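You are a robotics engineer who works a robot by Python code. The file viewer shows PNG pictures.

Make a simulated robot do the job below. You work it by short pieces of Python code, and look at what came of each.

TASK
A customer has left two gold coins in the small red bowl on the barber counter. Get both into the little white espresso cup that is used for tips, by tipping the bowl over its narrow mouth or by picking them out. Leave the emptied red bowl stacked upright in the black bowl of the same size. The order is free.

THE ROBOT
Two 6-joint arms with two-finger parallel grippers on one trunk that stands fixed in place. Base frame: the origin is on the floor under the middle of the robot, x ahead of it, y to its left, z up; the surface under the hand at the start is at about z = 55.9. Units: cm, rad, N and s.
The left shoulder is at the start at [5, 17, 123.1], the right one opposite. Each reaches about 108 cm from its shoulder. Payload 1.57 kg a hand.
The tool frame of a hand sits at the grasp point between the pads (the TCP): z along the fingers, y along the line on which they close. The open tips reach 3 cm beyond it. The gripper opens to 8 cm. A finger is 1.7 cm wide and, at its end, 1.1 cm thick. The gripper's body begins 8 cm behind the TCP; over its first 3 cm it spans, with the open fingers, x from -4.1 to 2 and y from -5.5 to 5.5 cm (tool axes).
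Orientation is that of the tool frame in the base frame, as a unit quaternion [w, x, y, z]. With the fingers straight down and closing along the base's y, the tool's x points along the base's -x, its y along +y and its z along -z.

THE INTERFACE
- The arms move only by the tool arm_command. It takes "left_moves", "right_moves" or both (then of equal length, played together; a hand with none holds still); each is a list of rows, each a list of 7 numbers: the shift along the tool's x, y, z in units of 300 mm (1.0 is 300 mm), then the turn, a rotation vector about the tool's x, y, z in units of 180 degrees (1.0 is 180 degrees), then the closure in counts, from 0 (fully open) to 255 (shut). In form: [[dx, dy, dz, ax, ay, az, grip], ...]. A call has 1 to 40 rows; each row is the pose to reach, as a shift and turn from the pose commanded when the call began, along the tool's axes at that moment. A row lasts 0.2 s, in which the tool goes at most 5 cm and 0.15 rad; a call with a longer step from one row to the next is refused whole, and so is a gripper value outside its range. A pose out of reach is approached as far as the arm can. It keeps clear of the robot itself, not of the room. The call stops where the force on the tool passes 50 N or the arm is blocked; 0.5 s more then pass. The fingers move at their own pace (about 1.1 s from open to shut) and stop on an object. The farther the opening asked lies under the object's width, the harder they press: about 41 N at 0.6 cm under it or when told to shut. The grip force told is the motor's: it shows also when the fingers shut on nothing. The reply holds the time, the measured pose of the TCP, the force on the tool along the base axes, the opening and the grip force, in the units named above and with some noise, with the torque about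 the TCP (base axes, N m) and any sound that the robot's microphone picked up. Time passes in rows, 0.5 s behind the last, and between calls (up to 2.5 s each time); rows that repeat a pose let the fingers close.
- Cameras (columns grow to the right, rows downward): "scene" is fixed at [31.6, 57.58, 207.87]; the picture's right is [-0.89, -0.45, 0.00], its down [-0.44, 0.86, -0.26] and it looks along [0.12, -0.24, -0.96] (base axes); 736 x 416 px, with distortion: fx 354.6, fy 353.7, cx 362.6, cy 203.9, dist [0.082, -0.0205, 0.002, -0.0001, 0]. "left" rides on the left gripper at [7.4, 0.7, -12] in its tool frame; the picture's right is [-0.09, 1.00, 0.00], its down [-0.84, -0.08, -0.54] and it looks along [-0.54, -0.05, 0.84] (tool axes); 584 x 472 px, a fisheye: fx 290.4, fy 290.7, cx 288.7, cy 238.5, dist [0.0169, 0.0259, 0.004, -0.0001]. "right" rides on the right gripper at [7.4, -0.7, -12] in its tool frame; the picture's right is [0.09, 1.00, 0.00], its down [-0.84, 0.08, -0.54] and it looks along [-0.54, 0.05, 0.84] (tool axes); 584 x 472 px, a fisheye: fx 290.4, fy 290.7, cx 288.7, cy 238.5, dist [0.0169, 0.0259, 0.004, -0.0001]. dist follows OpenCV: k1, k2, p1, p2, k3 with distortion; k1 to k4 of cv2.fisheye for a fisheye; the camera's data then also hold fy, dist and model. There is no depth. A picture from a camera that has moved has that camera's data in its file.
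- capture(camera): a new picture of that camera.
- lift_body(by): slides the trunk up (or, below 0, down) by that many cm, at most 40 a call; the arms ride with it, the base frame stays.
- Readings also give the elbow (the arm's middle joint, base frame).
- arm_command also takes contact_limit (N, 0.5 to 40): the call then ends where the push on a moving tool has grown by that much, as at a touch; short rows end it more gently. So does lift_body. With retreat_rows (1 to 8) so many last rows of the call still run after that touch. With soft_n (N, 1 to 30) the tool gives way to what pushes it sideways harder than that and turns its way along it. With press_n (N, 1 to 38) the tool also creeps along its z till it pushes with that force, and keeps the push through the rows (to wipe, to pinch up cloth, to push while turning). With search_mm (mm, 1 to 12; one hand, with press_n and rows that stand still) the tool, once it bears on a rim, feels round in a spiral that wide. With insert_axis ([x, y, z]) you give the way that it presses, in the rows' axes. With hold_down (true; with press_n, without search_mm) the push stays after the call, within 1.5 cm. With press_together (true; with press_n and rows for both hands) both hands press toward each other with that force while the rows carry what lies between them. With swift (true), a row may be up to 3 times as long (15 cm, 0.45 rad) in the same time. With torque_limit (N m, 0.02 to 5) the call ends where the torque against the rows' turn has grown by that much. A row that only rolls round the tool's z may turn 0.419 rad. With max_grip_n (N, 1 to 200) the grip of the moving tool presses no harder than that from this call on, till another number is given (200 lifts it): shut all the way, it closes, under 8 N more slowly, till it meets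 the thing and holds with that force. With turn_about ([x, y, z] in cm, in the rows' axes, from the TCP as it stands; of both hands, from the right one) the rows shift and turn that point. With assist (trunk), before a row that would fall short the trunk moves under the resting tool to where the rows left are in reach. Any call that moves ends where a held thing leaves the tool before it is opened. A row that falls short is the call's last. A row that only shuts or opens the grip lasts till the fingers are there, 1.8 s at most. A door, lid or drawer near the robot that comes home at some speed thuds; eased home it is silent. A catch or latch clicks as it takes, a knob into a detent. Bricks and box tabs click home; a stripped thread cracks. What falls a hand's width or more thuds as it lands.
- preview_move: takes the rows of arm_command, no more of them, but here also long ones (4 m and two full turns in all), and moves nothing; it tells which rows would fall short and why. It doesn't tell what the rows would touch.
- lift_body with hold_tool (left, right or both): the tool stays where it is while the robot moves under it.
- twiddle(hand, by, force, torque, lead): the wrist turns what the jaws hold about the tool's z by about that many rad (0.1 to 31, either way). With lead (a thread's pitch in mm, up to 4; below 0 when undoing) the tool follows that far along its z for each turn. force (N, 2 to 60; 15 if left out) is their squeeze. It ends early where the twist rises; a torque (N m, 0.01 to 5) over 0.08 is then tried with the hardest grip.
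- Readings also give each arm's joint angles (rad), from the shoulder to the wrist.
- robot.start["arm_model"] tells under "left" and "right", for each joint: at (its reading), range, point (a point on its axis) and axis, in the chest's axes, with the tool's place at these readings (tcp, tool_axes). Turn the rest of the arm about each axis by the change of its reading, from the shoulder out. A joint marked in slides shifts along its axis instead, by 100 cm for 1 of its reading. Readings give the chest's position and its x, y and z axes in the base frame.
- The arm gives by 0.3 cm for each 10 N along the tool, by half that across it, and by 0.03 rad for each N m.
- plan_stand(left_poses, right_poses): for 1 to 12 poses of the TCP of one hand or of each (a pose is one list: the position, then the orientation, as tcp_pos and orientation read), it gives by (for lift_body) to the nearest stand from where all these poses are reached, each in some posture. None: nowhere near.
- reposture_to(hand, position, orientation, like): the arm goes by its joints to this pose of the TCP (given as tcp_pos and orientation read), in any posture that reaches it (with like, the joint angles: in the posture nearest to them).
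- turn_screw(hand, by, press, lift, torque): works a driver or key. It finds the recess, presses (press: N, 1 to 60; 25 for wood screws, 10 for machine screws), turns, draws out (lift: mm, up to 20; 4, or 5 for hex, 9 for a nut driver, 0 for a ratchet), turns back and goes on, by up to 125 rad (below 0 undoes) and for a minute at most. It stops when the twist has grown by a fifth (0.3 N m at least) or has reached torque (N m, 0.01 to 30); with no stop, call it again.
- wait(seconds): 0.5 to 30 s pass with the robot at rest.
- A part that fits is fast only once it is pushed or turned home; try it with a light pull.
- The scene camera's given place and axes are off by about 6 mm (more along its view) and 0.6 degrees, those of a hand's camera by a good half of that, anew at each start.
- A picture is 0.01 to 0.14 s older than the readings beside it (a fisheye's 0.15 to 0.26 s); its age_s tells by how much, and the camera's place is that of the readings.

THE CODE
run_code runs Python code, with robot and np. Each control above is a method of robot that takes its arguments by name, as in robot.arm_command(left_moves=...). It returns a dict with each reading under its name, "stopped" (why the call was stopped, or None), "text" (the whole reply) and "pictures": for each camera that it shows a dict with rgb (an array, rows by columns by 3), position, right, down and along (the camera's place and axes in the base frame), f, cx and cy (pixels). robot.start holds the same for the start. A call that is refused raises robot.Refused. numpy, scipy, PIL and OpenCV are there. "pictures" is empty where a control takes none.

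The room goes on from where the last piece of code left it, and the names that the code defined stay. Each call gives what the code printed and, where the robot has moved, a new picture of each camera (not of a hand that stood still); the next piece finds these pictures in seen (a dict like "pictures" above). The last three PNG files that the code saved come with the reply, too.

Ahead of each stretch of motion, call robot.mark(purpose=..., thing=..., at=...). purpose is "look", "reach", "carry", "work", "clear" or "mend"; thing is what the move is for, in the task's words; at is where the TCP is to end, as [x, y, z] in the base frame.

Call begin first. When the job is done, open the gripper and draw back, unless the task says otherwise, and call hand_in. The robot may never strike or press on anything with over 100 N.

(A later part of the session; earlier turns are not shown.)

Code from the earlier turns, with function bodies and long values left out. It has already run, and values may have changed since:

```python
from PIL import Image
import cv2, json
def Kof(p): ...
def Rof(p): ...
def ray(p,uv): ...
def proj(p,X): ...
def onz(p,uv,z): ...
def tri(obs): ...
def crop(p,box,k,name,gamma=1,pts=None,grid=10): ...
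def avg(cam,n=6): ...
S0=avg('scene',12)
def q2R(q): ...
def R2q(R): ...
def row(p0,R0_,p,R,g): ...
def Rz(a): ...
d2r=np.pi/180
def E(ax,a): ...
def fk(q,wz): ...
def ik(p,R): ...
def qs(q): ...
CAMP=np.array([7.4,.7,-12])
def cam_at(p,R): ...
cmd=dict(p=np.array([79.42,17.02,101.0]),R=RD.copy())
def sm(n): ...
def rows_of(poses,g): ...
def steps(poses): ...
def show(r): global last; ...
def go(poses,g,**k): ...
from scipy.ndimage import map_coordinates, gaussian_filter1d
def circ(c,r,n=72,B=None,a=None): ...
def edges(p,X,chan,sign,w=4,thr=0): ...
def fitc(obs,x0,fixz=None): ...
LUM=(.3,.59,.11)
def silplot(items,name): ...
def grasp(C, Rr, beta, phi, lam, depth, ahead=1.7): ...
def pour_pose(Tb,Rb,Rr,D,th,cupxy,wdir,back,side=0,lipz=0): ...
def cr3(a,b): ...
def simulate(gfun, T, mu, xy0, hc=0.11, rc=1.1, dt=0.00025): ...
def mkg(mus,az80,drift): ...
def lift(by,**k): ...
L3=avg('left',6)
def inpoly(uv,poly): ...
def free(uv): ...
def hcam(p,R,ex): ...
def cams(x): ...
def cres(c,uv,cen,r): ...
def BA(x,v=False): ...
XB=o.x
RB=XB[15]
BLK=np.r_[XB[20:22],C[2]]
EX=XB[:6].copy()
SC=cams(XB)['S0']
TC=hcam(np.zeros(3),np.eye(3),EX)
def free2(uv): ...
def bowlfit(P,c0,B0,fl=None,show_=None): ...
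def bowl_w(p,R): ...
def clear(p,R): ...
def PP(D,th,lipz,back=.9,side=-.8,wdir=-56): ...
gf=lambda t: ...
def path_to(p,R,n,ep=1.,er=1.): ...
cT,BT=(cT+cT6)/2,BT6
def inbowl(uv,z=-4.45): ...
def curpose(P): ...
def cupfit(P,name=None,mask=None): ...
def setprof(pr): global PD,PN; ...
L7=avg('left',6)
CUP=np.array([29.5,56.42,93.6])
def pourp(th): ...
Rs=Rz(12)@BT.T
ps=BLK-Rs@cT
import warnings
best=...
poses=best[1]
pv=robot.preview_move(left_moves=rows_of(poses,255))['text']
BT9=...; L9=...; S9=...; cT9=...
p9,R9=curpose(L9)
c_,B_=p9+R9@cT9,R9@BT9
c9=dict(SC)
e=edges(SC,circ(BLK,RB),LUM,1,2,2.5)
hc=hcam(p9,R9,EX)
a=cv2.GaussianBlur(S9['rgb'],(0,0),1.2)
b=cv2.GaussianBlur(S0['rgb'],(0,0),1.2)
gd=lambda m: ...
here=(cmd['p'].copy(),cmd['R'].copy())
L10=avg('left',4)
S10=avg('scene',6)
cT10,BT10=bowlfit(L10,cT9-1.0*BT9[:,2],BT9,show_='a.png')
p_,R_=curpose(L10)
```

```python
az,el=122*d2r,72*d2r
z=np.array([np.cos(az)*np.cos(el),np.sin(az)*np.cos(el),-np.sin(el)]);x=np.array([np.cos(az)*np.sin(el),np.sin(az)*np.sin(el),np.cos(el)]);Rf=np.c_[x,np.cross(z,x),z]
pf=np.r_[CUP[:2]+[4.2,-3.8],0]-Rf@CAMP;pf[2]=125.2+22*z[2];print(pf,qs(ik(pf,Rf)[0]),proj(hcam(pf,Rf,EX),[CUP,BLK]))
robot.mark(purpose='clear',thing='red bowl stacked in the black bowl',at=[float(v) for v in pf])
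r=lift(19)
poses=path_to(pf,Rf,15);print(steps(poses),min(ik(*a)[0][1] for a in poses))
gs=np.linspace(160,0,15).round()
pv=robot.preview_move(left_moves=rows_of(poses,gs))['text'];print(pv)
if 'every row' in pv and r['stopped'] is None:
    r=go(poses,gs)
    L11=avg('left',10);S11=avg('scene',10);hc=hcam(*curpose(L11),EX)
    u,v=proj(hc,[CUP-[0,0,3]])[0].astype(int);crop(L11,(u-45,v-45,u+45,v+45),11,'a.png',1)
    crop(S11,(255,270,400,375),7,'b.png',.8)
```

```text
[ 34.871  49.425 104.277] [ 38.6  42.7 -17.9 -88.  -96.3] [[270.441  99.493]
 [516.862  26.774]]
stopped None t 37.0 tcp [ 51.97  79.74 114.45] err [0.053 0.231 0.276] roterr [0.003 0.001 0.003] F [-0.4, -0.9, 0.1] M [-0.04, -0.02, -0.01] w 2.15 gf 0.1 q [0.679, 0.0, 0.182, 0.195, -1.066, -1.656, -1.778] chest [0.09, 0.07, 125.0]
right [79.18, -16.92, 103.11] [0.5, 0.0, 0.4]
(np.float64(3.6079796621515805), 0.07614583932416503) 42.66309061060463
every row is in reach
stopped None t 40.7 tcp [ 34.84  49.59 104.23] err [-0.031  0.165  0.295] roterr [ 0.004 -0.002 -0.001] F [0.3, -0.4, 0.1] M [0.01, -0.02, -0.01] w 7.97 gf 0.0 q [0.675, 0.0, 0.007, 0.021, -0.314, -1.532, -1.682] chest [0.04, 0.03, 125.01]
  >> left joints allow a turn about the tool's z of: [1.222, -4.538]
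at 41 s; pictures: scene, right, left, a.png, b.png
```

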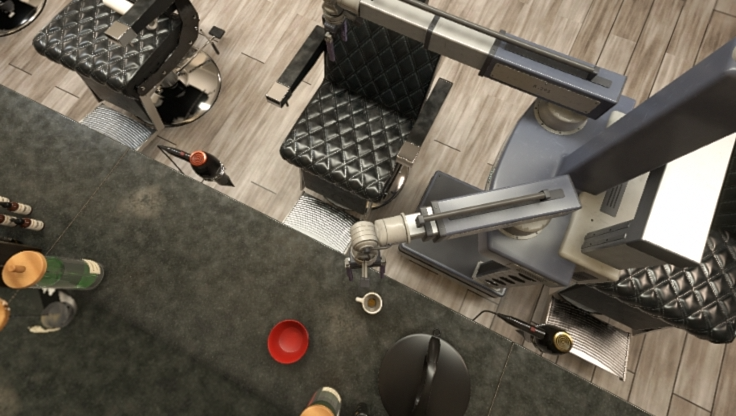

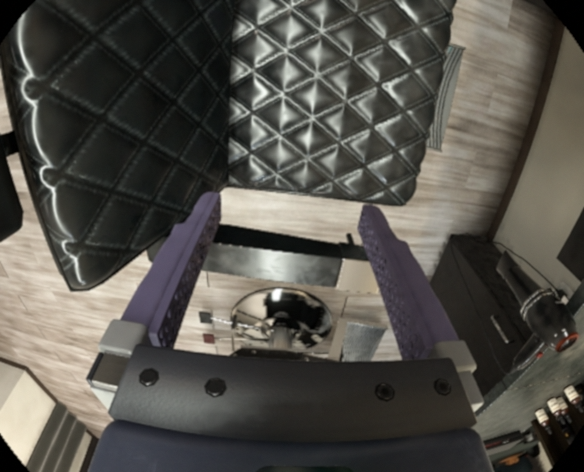

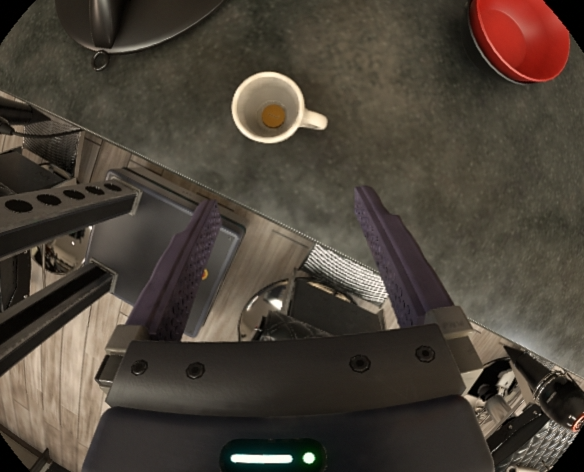

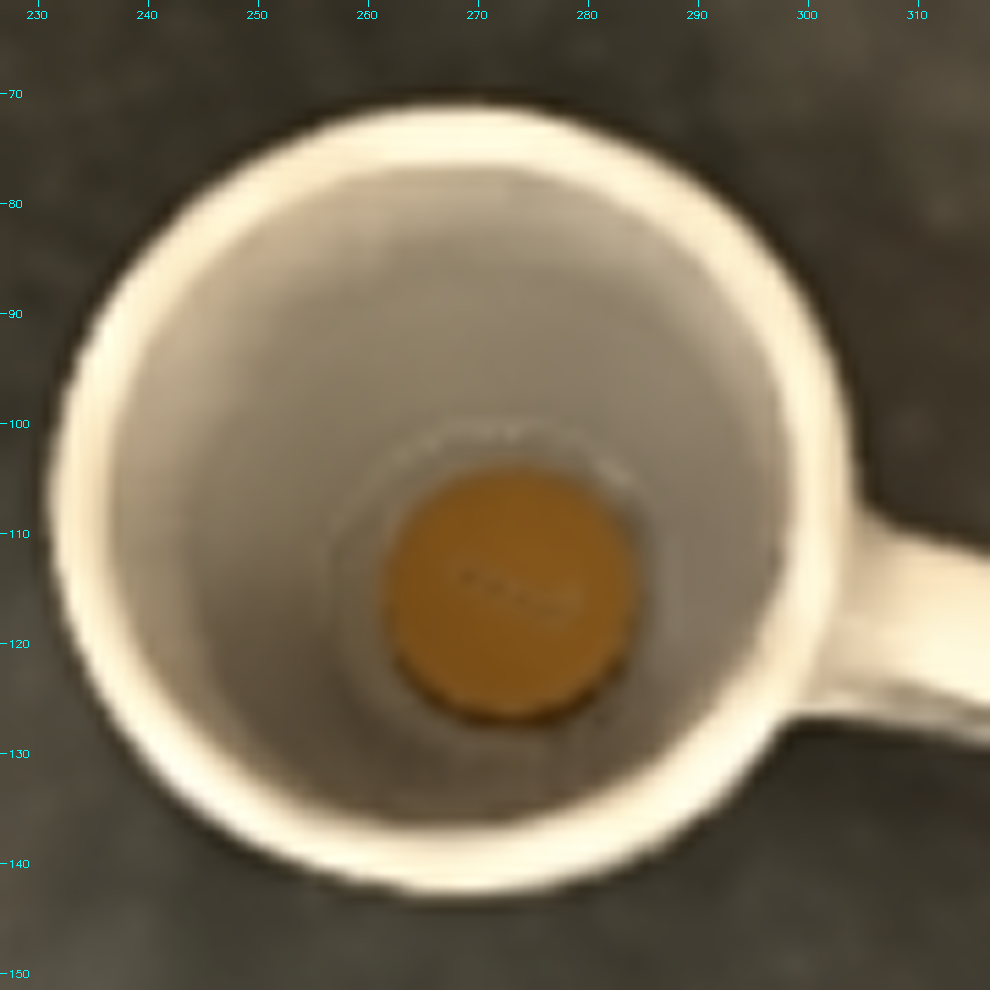

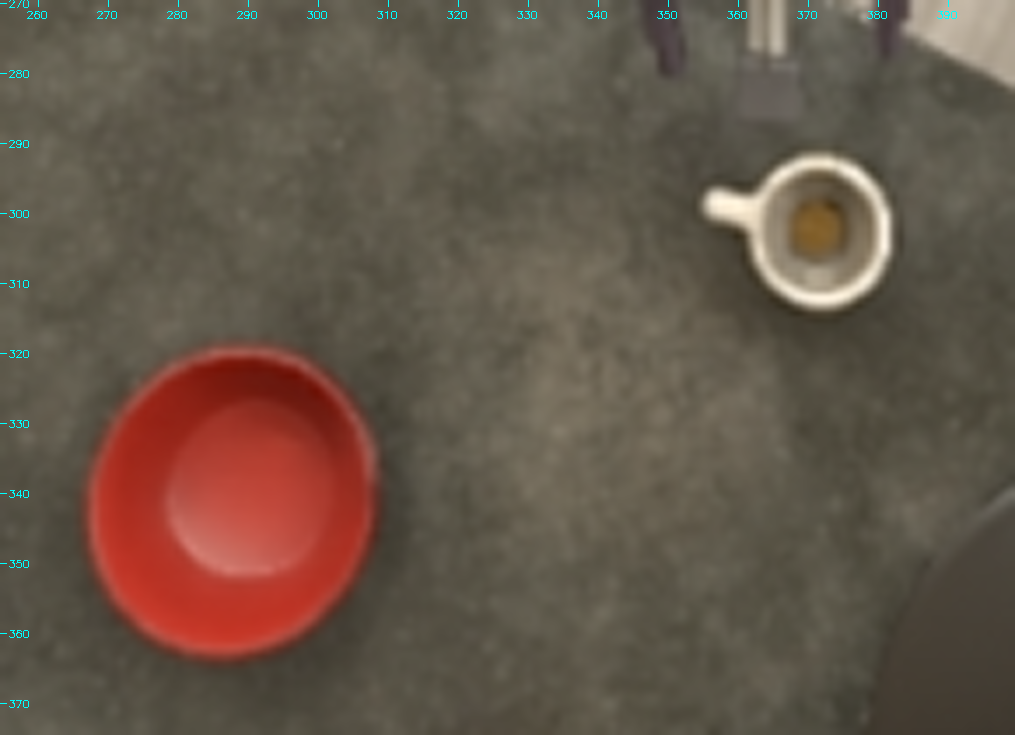

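```python
L11=avg('left',30);S11=avg('scene',20)
crop(L11,(252,95,294,137),24,'a.png',.8,grid=5)
a=cv2.GaussianBlur(S11['rgb'],(0,0),.8);b=cv2.GaussianBlur(S0['rgb'],(0,0),.8)
Image.fromarray(np.clip(128+4*(a-b),0,255).astype('u1')).resize((1472,832)).save('b.png')
crop(L11,(0,0,584,472),2.5,'c.png',.7,grid=0)
print(np.round(L11['rgb'][100:132,259:288,0]).astype(int))
print(last['text'])
```

```text
[[134 134 134 134 133 133 134 136 140 143 143 144 144 142 144 141 139 138 135 133 133 133 133 135 137 138 139 140 140]
 [132 132 132 131 130 133 138 140 139 138 137 141 142 136 145 135 130 131 134 136 137 133 132 134 135 137 137 138 139]
 [131 130 129 131 134 136 139 141 129 126 126 126 126 124 126 122 122 124 128 130 131 135 135 134 134 135 136 137 137]
 [129 128 130 134 139 135 128 128 125 124 124 124 124 124 124 122 122 122 124 123 123 129 136 138 135 132 133 135 135]
 [127 129 132 132 131 127 123 123 126 127 126 125 122 122 121 119 120 122 122 122 121 123 140 145 140 134 131 132 134]
 [127 131 132 128 124 122 123 124 125 121 120 120 120 121 122 122 121 119 116 115 115 117 126 140 147 138 131 131 132]
 [128 129 127 124 122 123 124 122 118 118 119 121 123 124 125 126 125 123 121 119 116 117 122 127 130 130 132 130 130]
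 [128 126 121 123 124 122 120 119 118 121 123 124 125 126 128 128 127 127 126 125 122 121 120 120 120 119 125 129 130]
 [124 119 118 125 125 120 117 120 123 124 125 125 126 128 128 128 128 128 128 128 126 125 120 114 110 110 116 126 128]
 [118 115 116 127 123 118 119 123 126 126 126 127 128 129 130 130 130 129 129 129 129 128 124 115 107 104 109 119 125]
 [113 114 118 126 118 118 122 125 126 127 127 128 129 129 131 131 131 131 130 130 130 129 127 121 111 103 108 116 124]
 [113 115 118 122 117 119 123 125 127 127 127 128 129 131 132 132 132 132 131 130 130 130 129 126 117 107 109 115 126]
 [113 114 116 117 117 121 123 125 127 127 128 129 130 131 132 133 133 133 132 132 131 130 129 128 122 114 111 116 126]
 [113 114 115 115 118 122 124 125 126 128 125 127 130 131 132 132 133 133 133 133 131 130 129 128 124 118 113 116 127]
 [109 111 115 115 118 122 123 124 125 125 117 123 127 128 131 131 132 132 133 133 132 130 129 128 125 119 113 116 127]
 [107 111 114 116 119 122 123 123 124 125 125 127 122 122 131 130 130 130 132 135 135 130 129 128 125 118 110 115 127]
 [106 109 114 114 119 121 122 124 124 125 126 127 126 127 127 123 129 130 131 134 134 129 128 128 126 117 105 112 126]
 [105 108 108 107 117 120 121 123 123 124 126 127 128 128 128 127 125 123 125 129 131 129 128 128 123 113 106 112 126]
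 [104 106 105 105 116 120 122 122 123 124 124 126 127 128 128 128 127 128 129 130 129 128 128 127 118 104 104 113 126]
 [102 104 104 104 115 120 122 123 123 123 124 125 126 127 127 128 128 128 129 129 129 129 129 126 116 103 105 114 125]
 [102 103 102 103 112 119 122 123 123 123 124 124 126 127 127 127 128 128 128 129 129 130 129 125 114 102 106 115 123]
 [ 99 101 101 100  99 114 121 123 123 123 124 124 125 126 126 127 128 128 128 129 129 130 128 113 101  99 107 116 120]
 [ 96  99 100  95  84 102 116 122 123 123 123 124 124 124 125 126 127 128 129 129 129 128 118  93  84  98 105 115 119]
 [ 93  97 100  99  90  87 103 116 122 123 123 123 123 124 124 125 126 128 128 128 126 118 102  81  81  99 103 111 116]
 [ 88  95 100 101  95  83  85  99 114 122 122 123 123 124 124 125 127 127 127 123 110  92  86  85  91 101 102 108 113]
 [ 83  90  96 100 101  96  80  74  90 112 116 117 120 122 123 123 122 119 116 104  81  66  80  90  96 101 104 108 112]
 [ 78  83  90  94  96  94  91  80  78  83  87  93 101 111 116 111 102  87  79  72  67  80  87  90  96 104 104 108 115]
 [ 77  79  82  87  93  95  95  94  90  82  70  66  68  74  79  76  69  63  64  73  85  88  81  90 100 103 104 109 121]
 [ 78  77  78  82  86  88  93  97  97  94  90  87  87  87  86  83  82  79  77  83  92  92  90  95  99 101 104 111 125]
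 [ 80  78  78  80  81  81  87  90  93  96 100  99  99  99  99  97  98  92  86  87  94  92  93  96  98 101 108 115 136]
 [ 84  81  81  80  78  78  82  83  87  93  96  95  95  97  97  98 100  96  90  90  94  92  93  95  99 105 112 128 176]
 [ 87  84  84  82  80  80  82  82  85  90  91  89  90  92  93  94  97  94  92  93  95  93  93  97 105 120 146 179 221]]
time_s: 40.7
left_tcp_pos: [34.84, 49.59, 104.23]
left_orientation: [-0.137, 0.479, 0.864, 0.078]
left_contact_force: [0.3, -0.4, 0.1]
left_moment: [0.01, -0.02, -0.01]
left_grip_width: 7.97
left_grasp_force: 0.0
left_joint angles: [0.675, 0.0, 0.007, 0.021, -0.314, -1.532, -1.682]
left_elbow: [30.74, 37.6, 125.26]
right_tcp_pos: [79.13, -16.93, 103.14]
right_orientation: [-0.001, 0.0, 1.0, 0.001]
right_contact_force: [-0.9, -0.7, 0.7]
right_moment: [-0.02, 0.03, 0.01]
right_grip_width: 8.01
right_grasp_force: 0.0
right_joint angles: [0.0, 0.0, 0.154, 0.188, 0.0, -1.573, 0.0]
right_elbow: [69.37, -17.02, 125.0]
left joints allow a turn about the tool's z of: [1.222, -4.538]
trunk travel left (down, up): [-75.7, 21.3]
chest position: [0.04, 0.03, 125.01]
chest axes: [[1.0, 0.0, -0.0004], [0.0, 1.0, -0.0004], [0.0004, 0.0004, 1.0]]
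at 41 s; pictures: a.png, b.png, c.png
```

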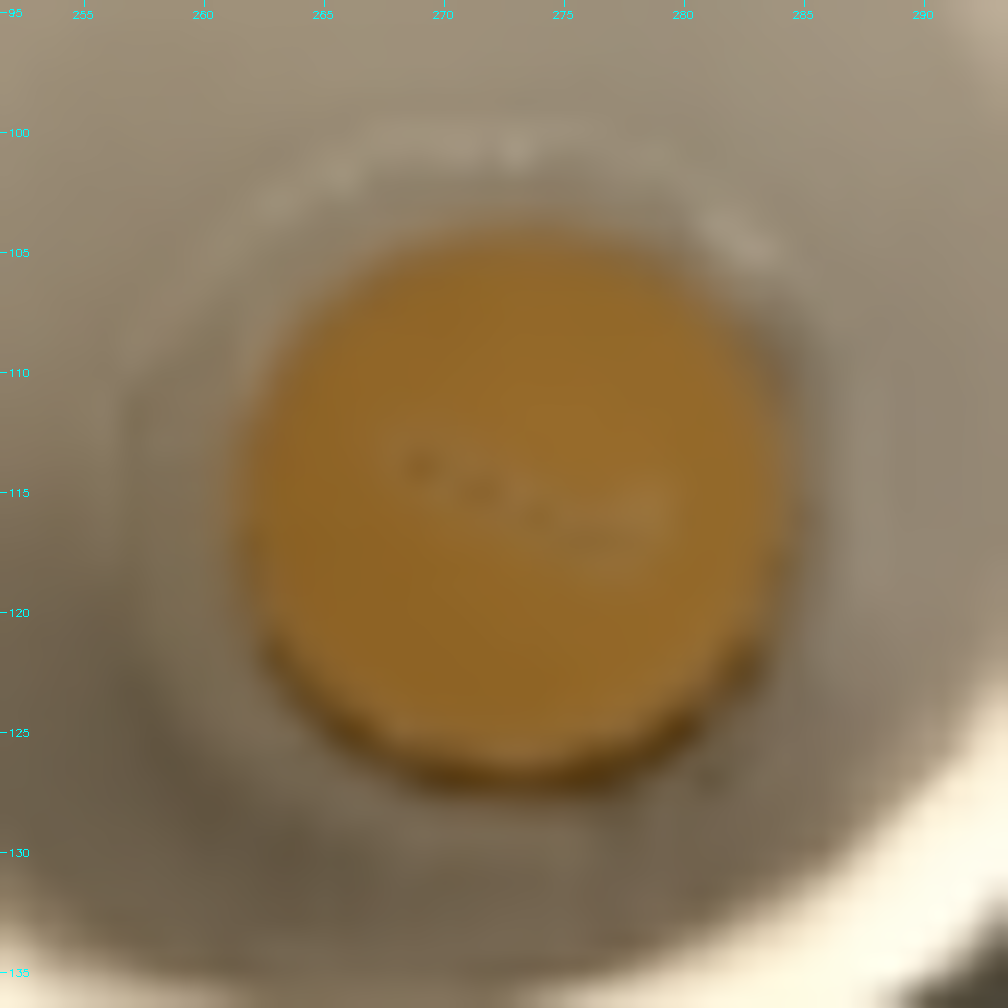

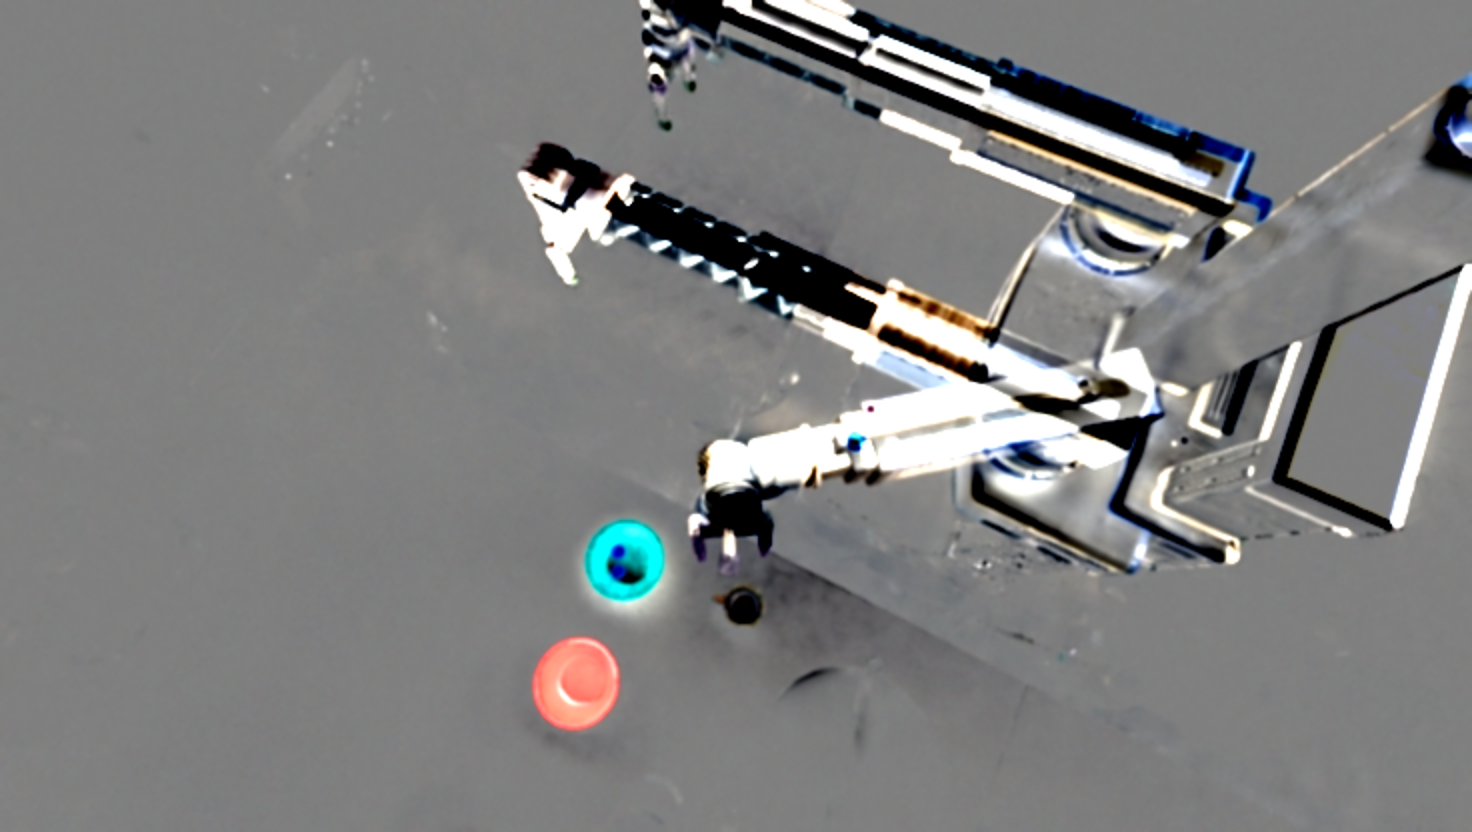

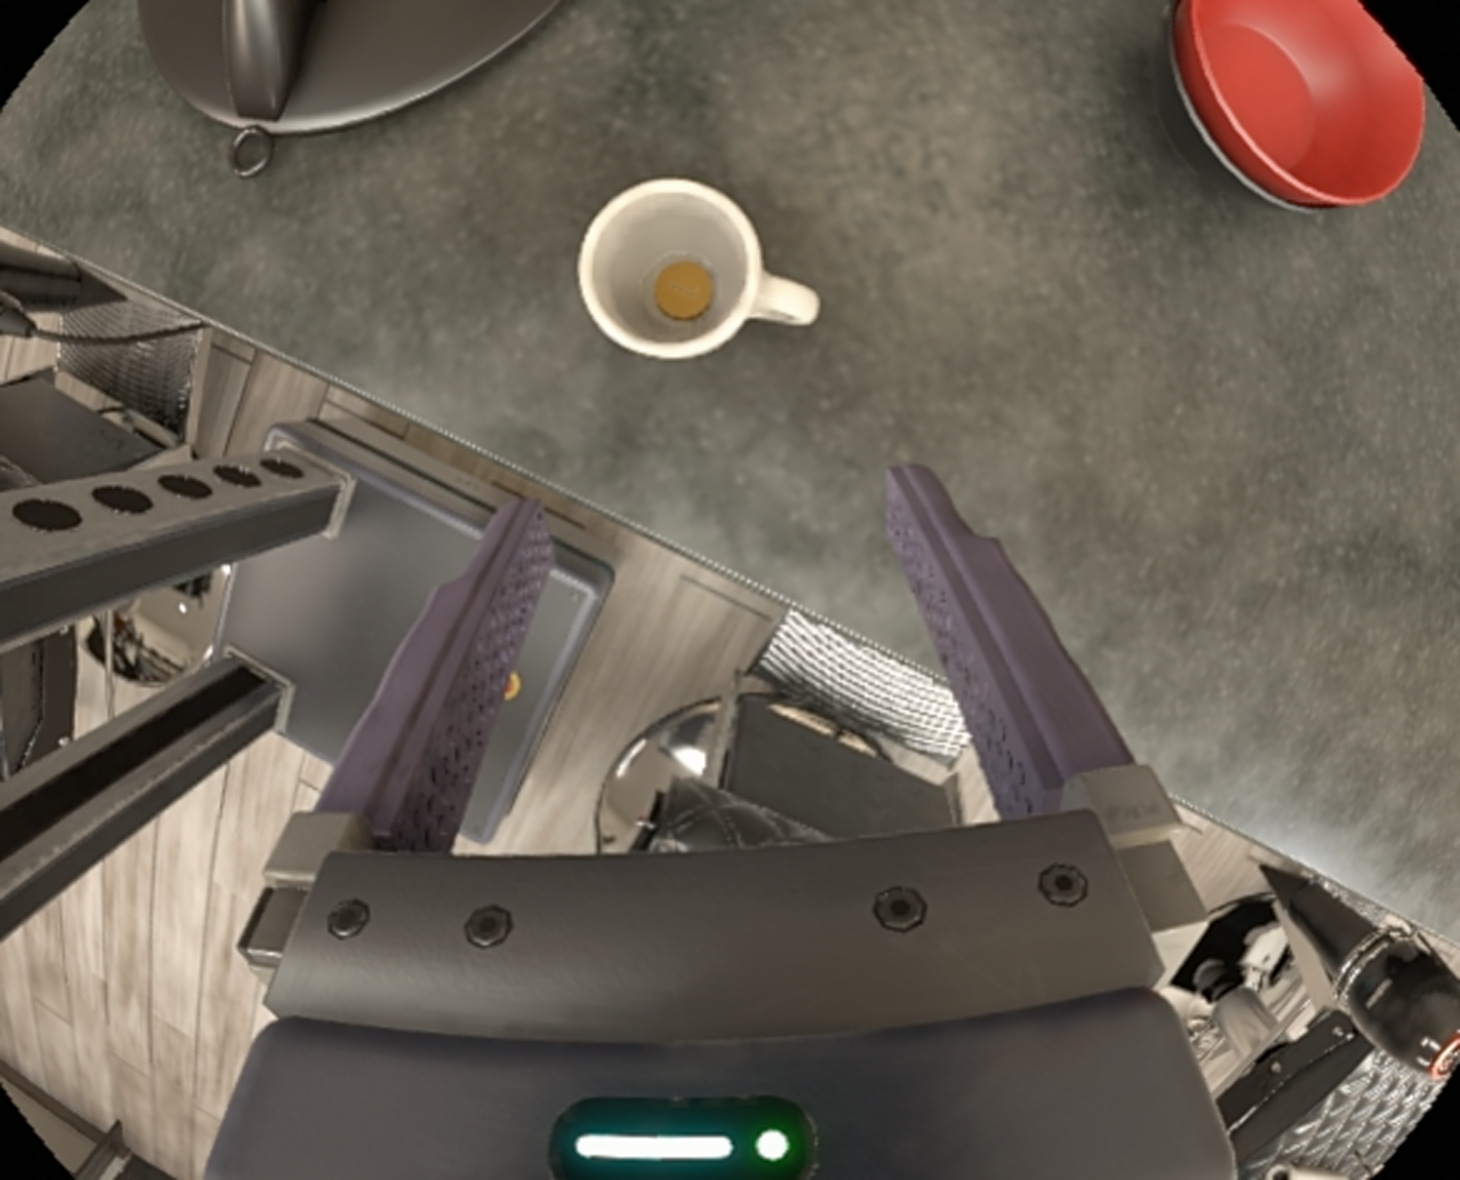

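```python
crop(L7,(183,238,225,306),14,'a.png',.7,grid=5)
crop(L3,(252,248,294,322),13,'b.png',.8,grid=5)
d=ray(TC,[[203,285.7]])[0]@BT;o_=(TC['position']-cT)@BT;print('L7 view angle',np.degrees(np.arccos(-d[2])),'dist',(-4.45-o_[2])/d[2])
c3=cams(XB)['L3'];d=ray(c3,[[274.8,302.8]])[0];print('L3 view angle',np.degrees(np.arccos(-d[2])),'dist',(88.5-c3['position'][2])/d[2])
d=ray(hc,[[273,126.5]])[0];print('L11 view angle',np.degrees(np.arccos(-d[2])),'dist',(89-hc['position'][2])/d[2],'nadir',proj(hc,[hc['position']-[0,0,10]]))
Y=(L11['rgb']@np.array(LUM));an=np.radians(np.arange(0,360,2));rr=np.arange(6,17,.1)
P=map_coordinates(Y,[115.3+rr[:,None]*np.sin(an),273+rr[:,None]*np.cos(an)],order=3)
Image.fromarray(np.clip((P-30)*2.6,0,255).astype('u1')).resize((1080,440),Image.BICUBIC).save('c.png')
c=dict(SC);c['rgb']=S11['rgb'];e=edges(c,circ([46.8,77.05,94.57],RB),(1,0,0),-1,3,8);print('red now',fitc([(c,e)],[46.8,77,94.57,RB],94.57),'black',BLK)
```

```text
L7 view angle 38.09665612189215 dist 21.053315216138046
L3 view angle 24.58750573209069 dist 22.544056251484427
L11 view angle 8.572123013208904 dist 28.999215300129553 nadir [[296.286 163.726]]
red now (array([46.813, 76.944, 94.57 ,  6.003]), np.float64(0.022446172107632556)) black [46.806 77.006 92.887]
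at 41 s; pictures: a.png, b.png, c.png
```

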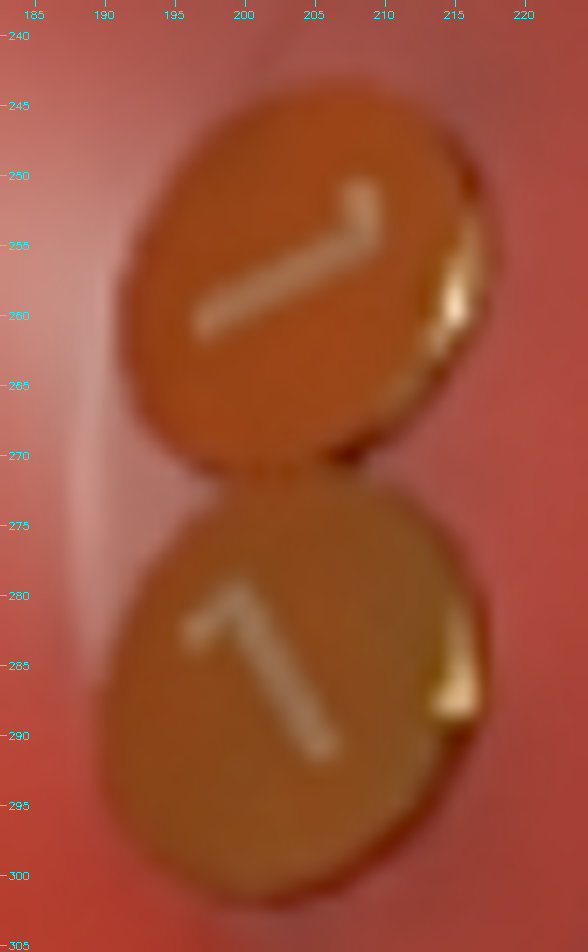

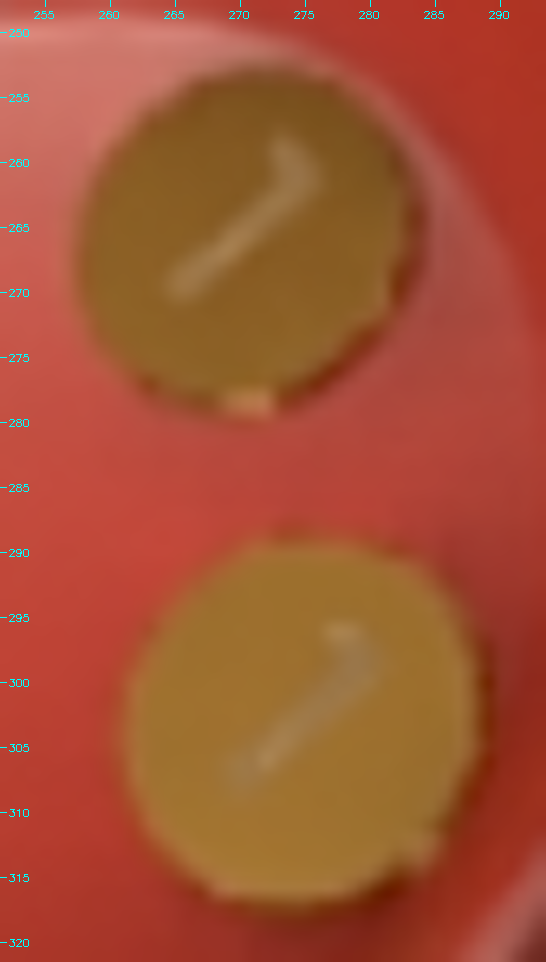

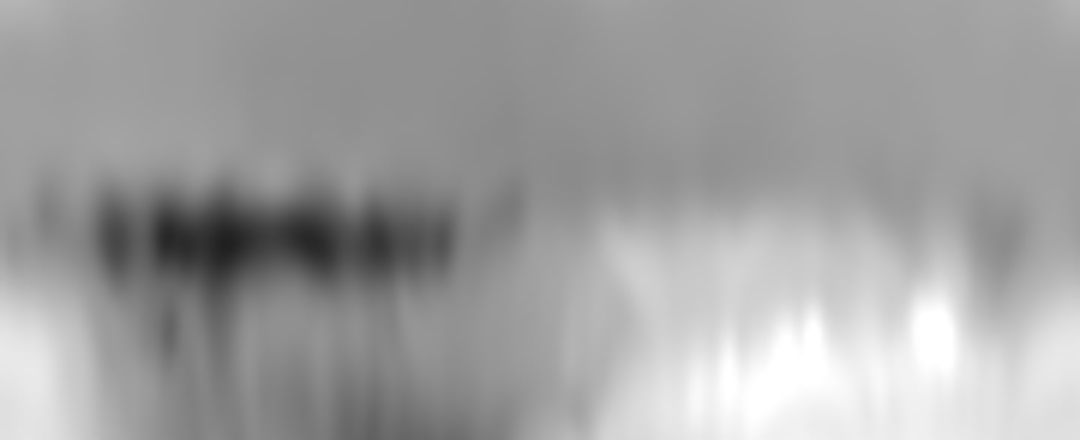

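Request:
hand_in()

```text
Handed in.
```

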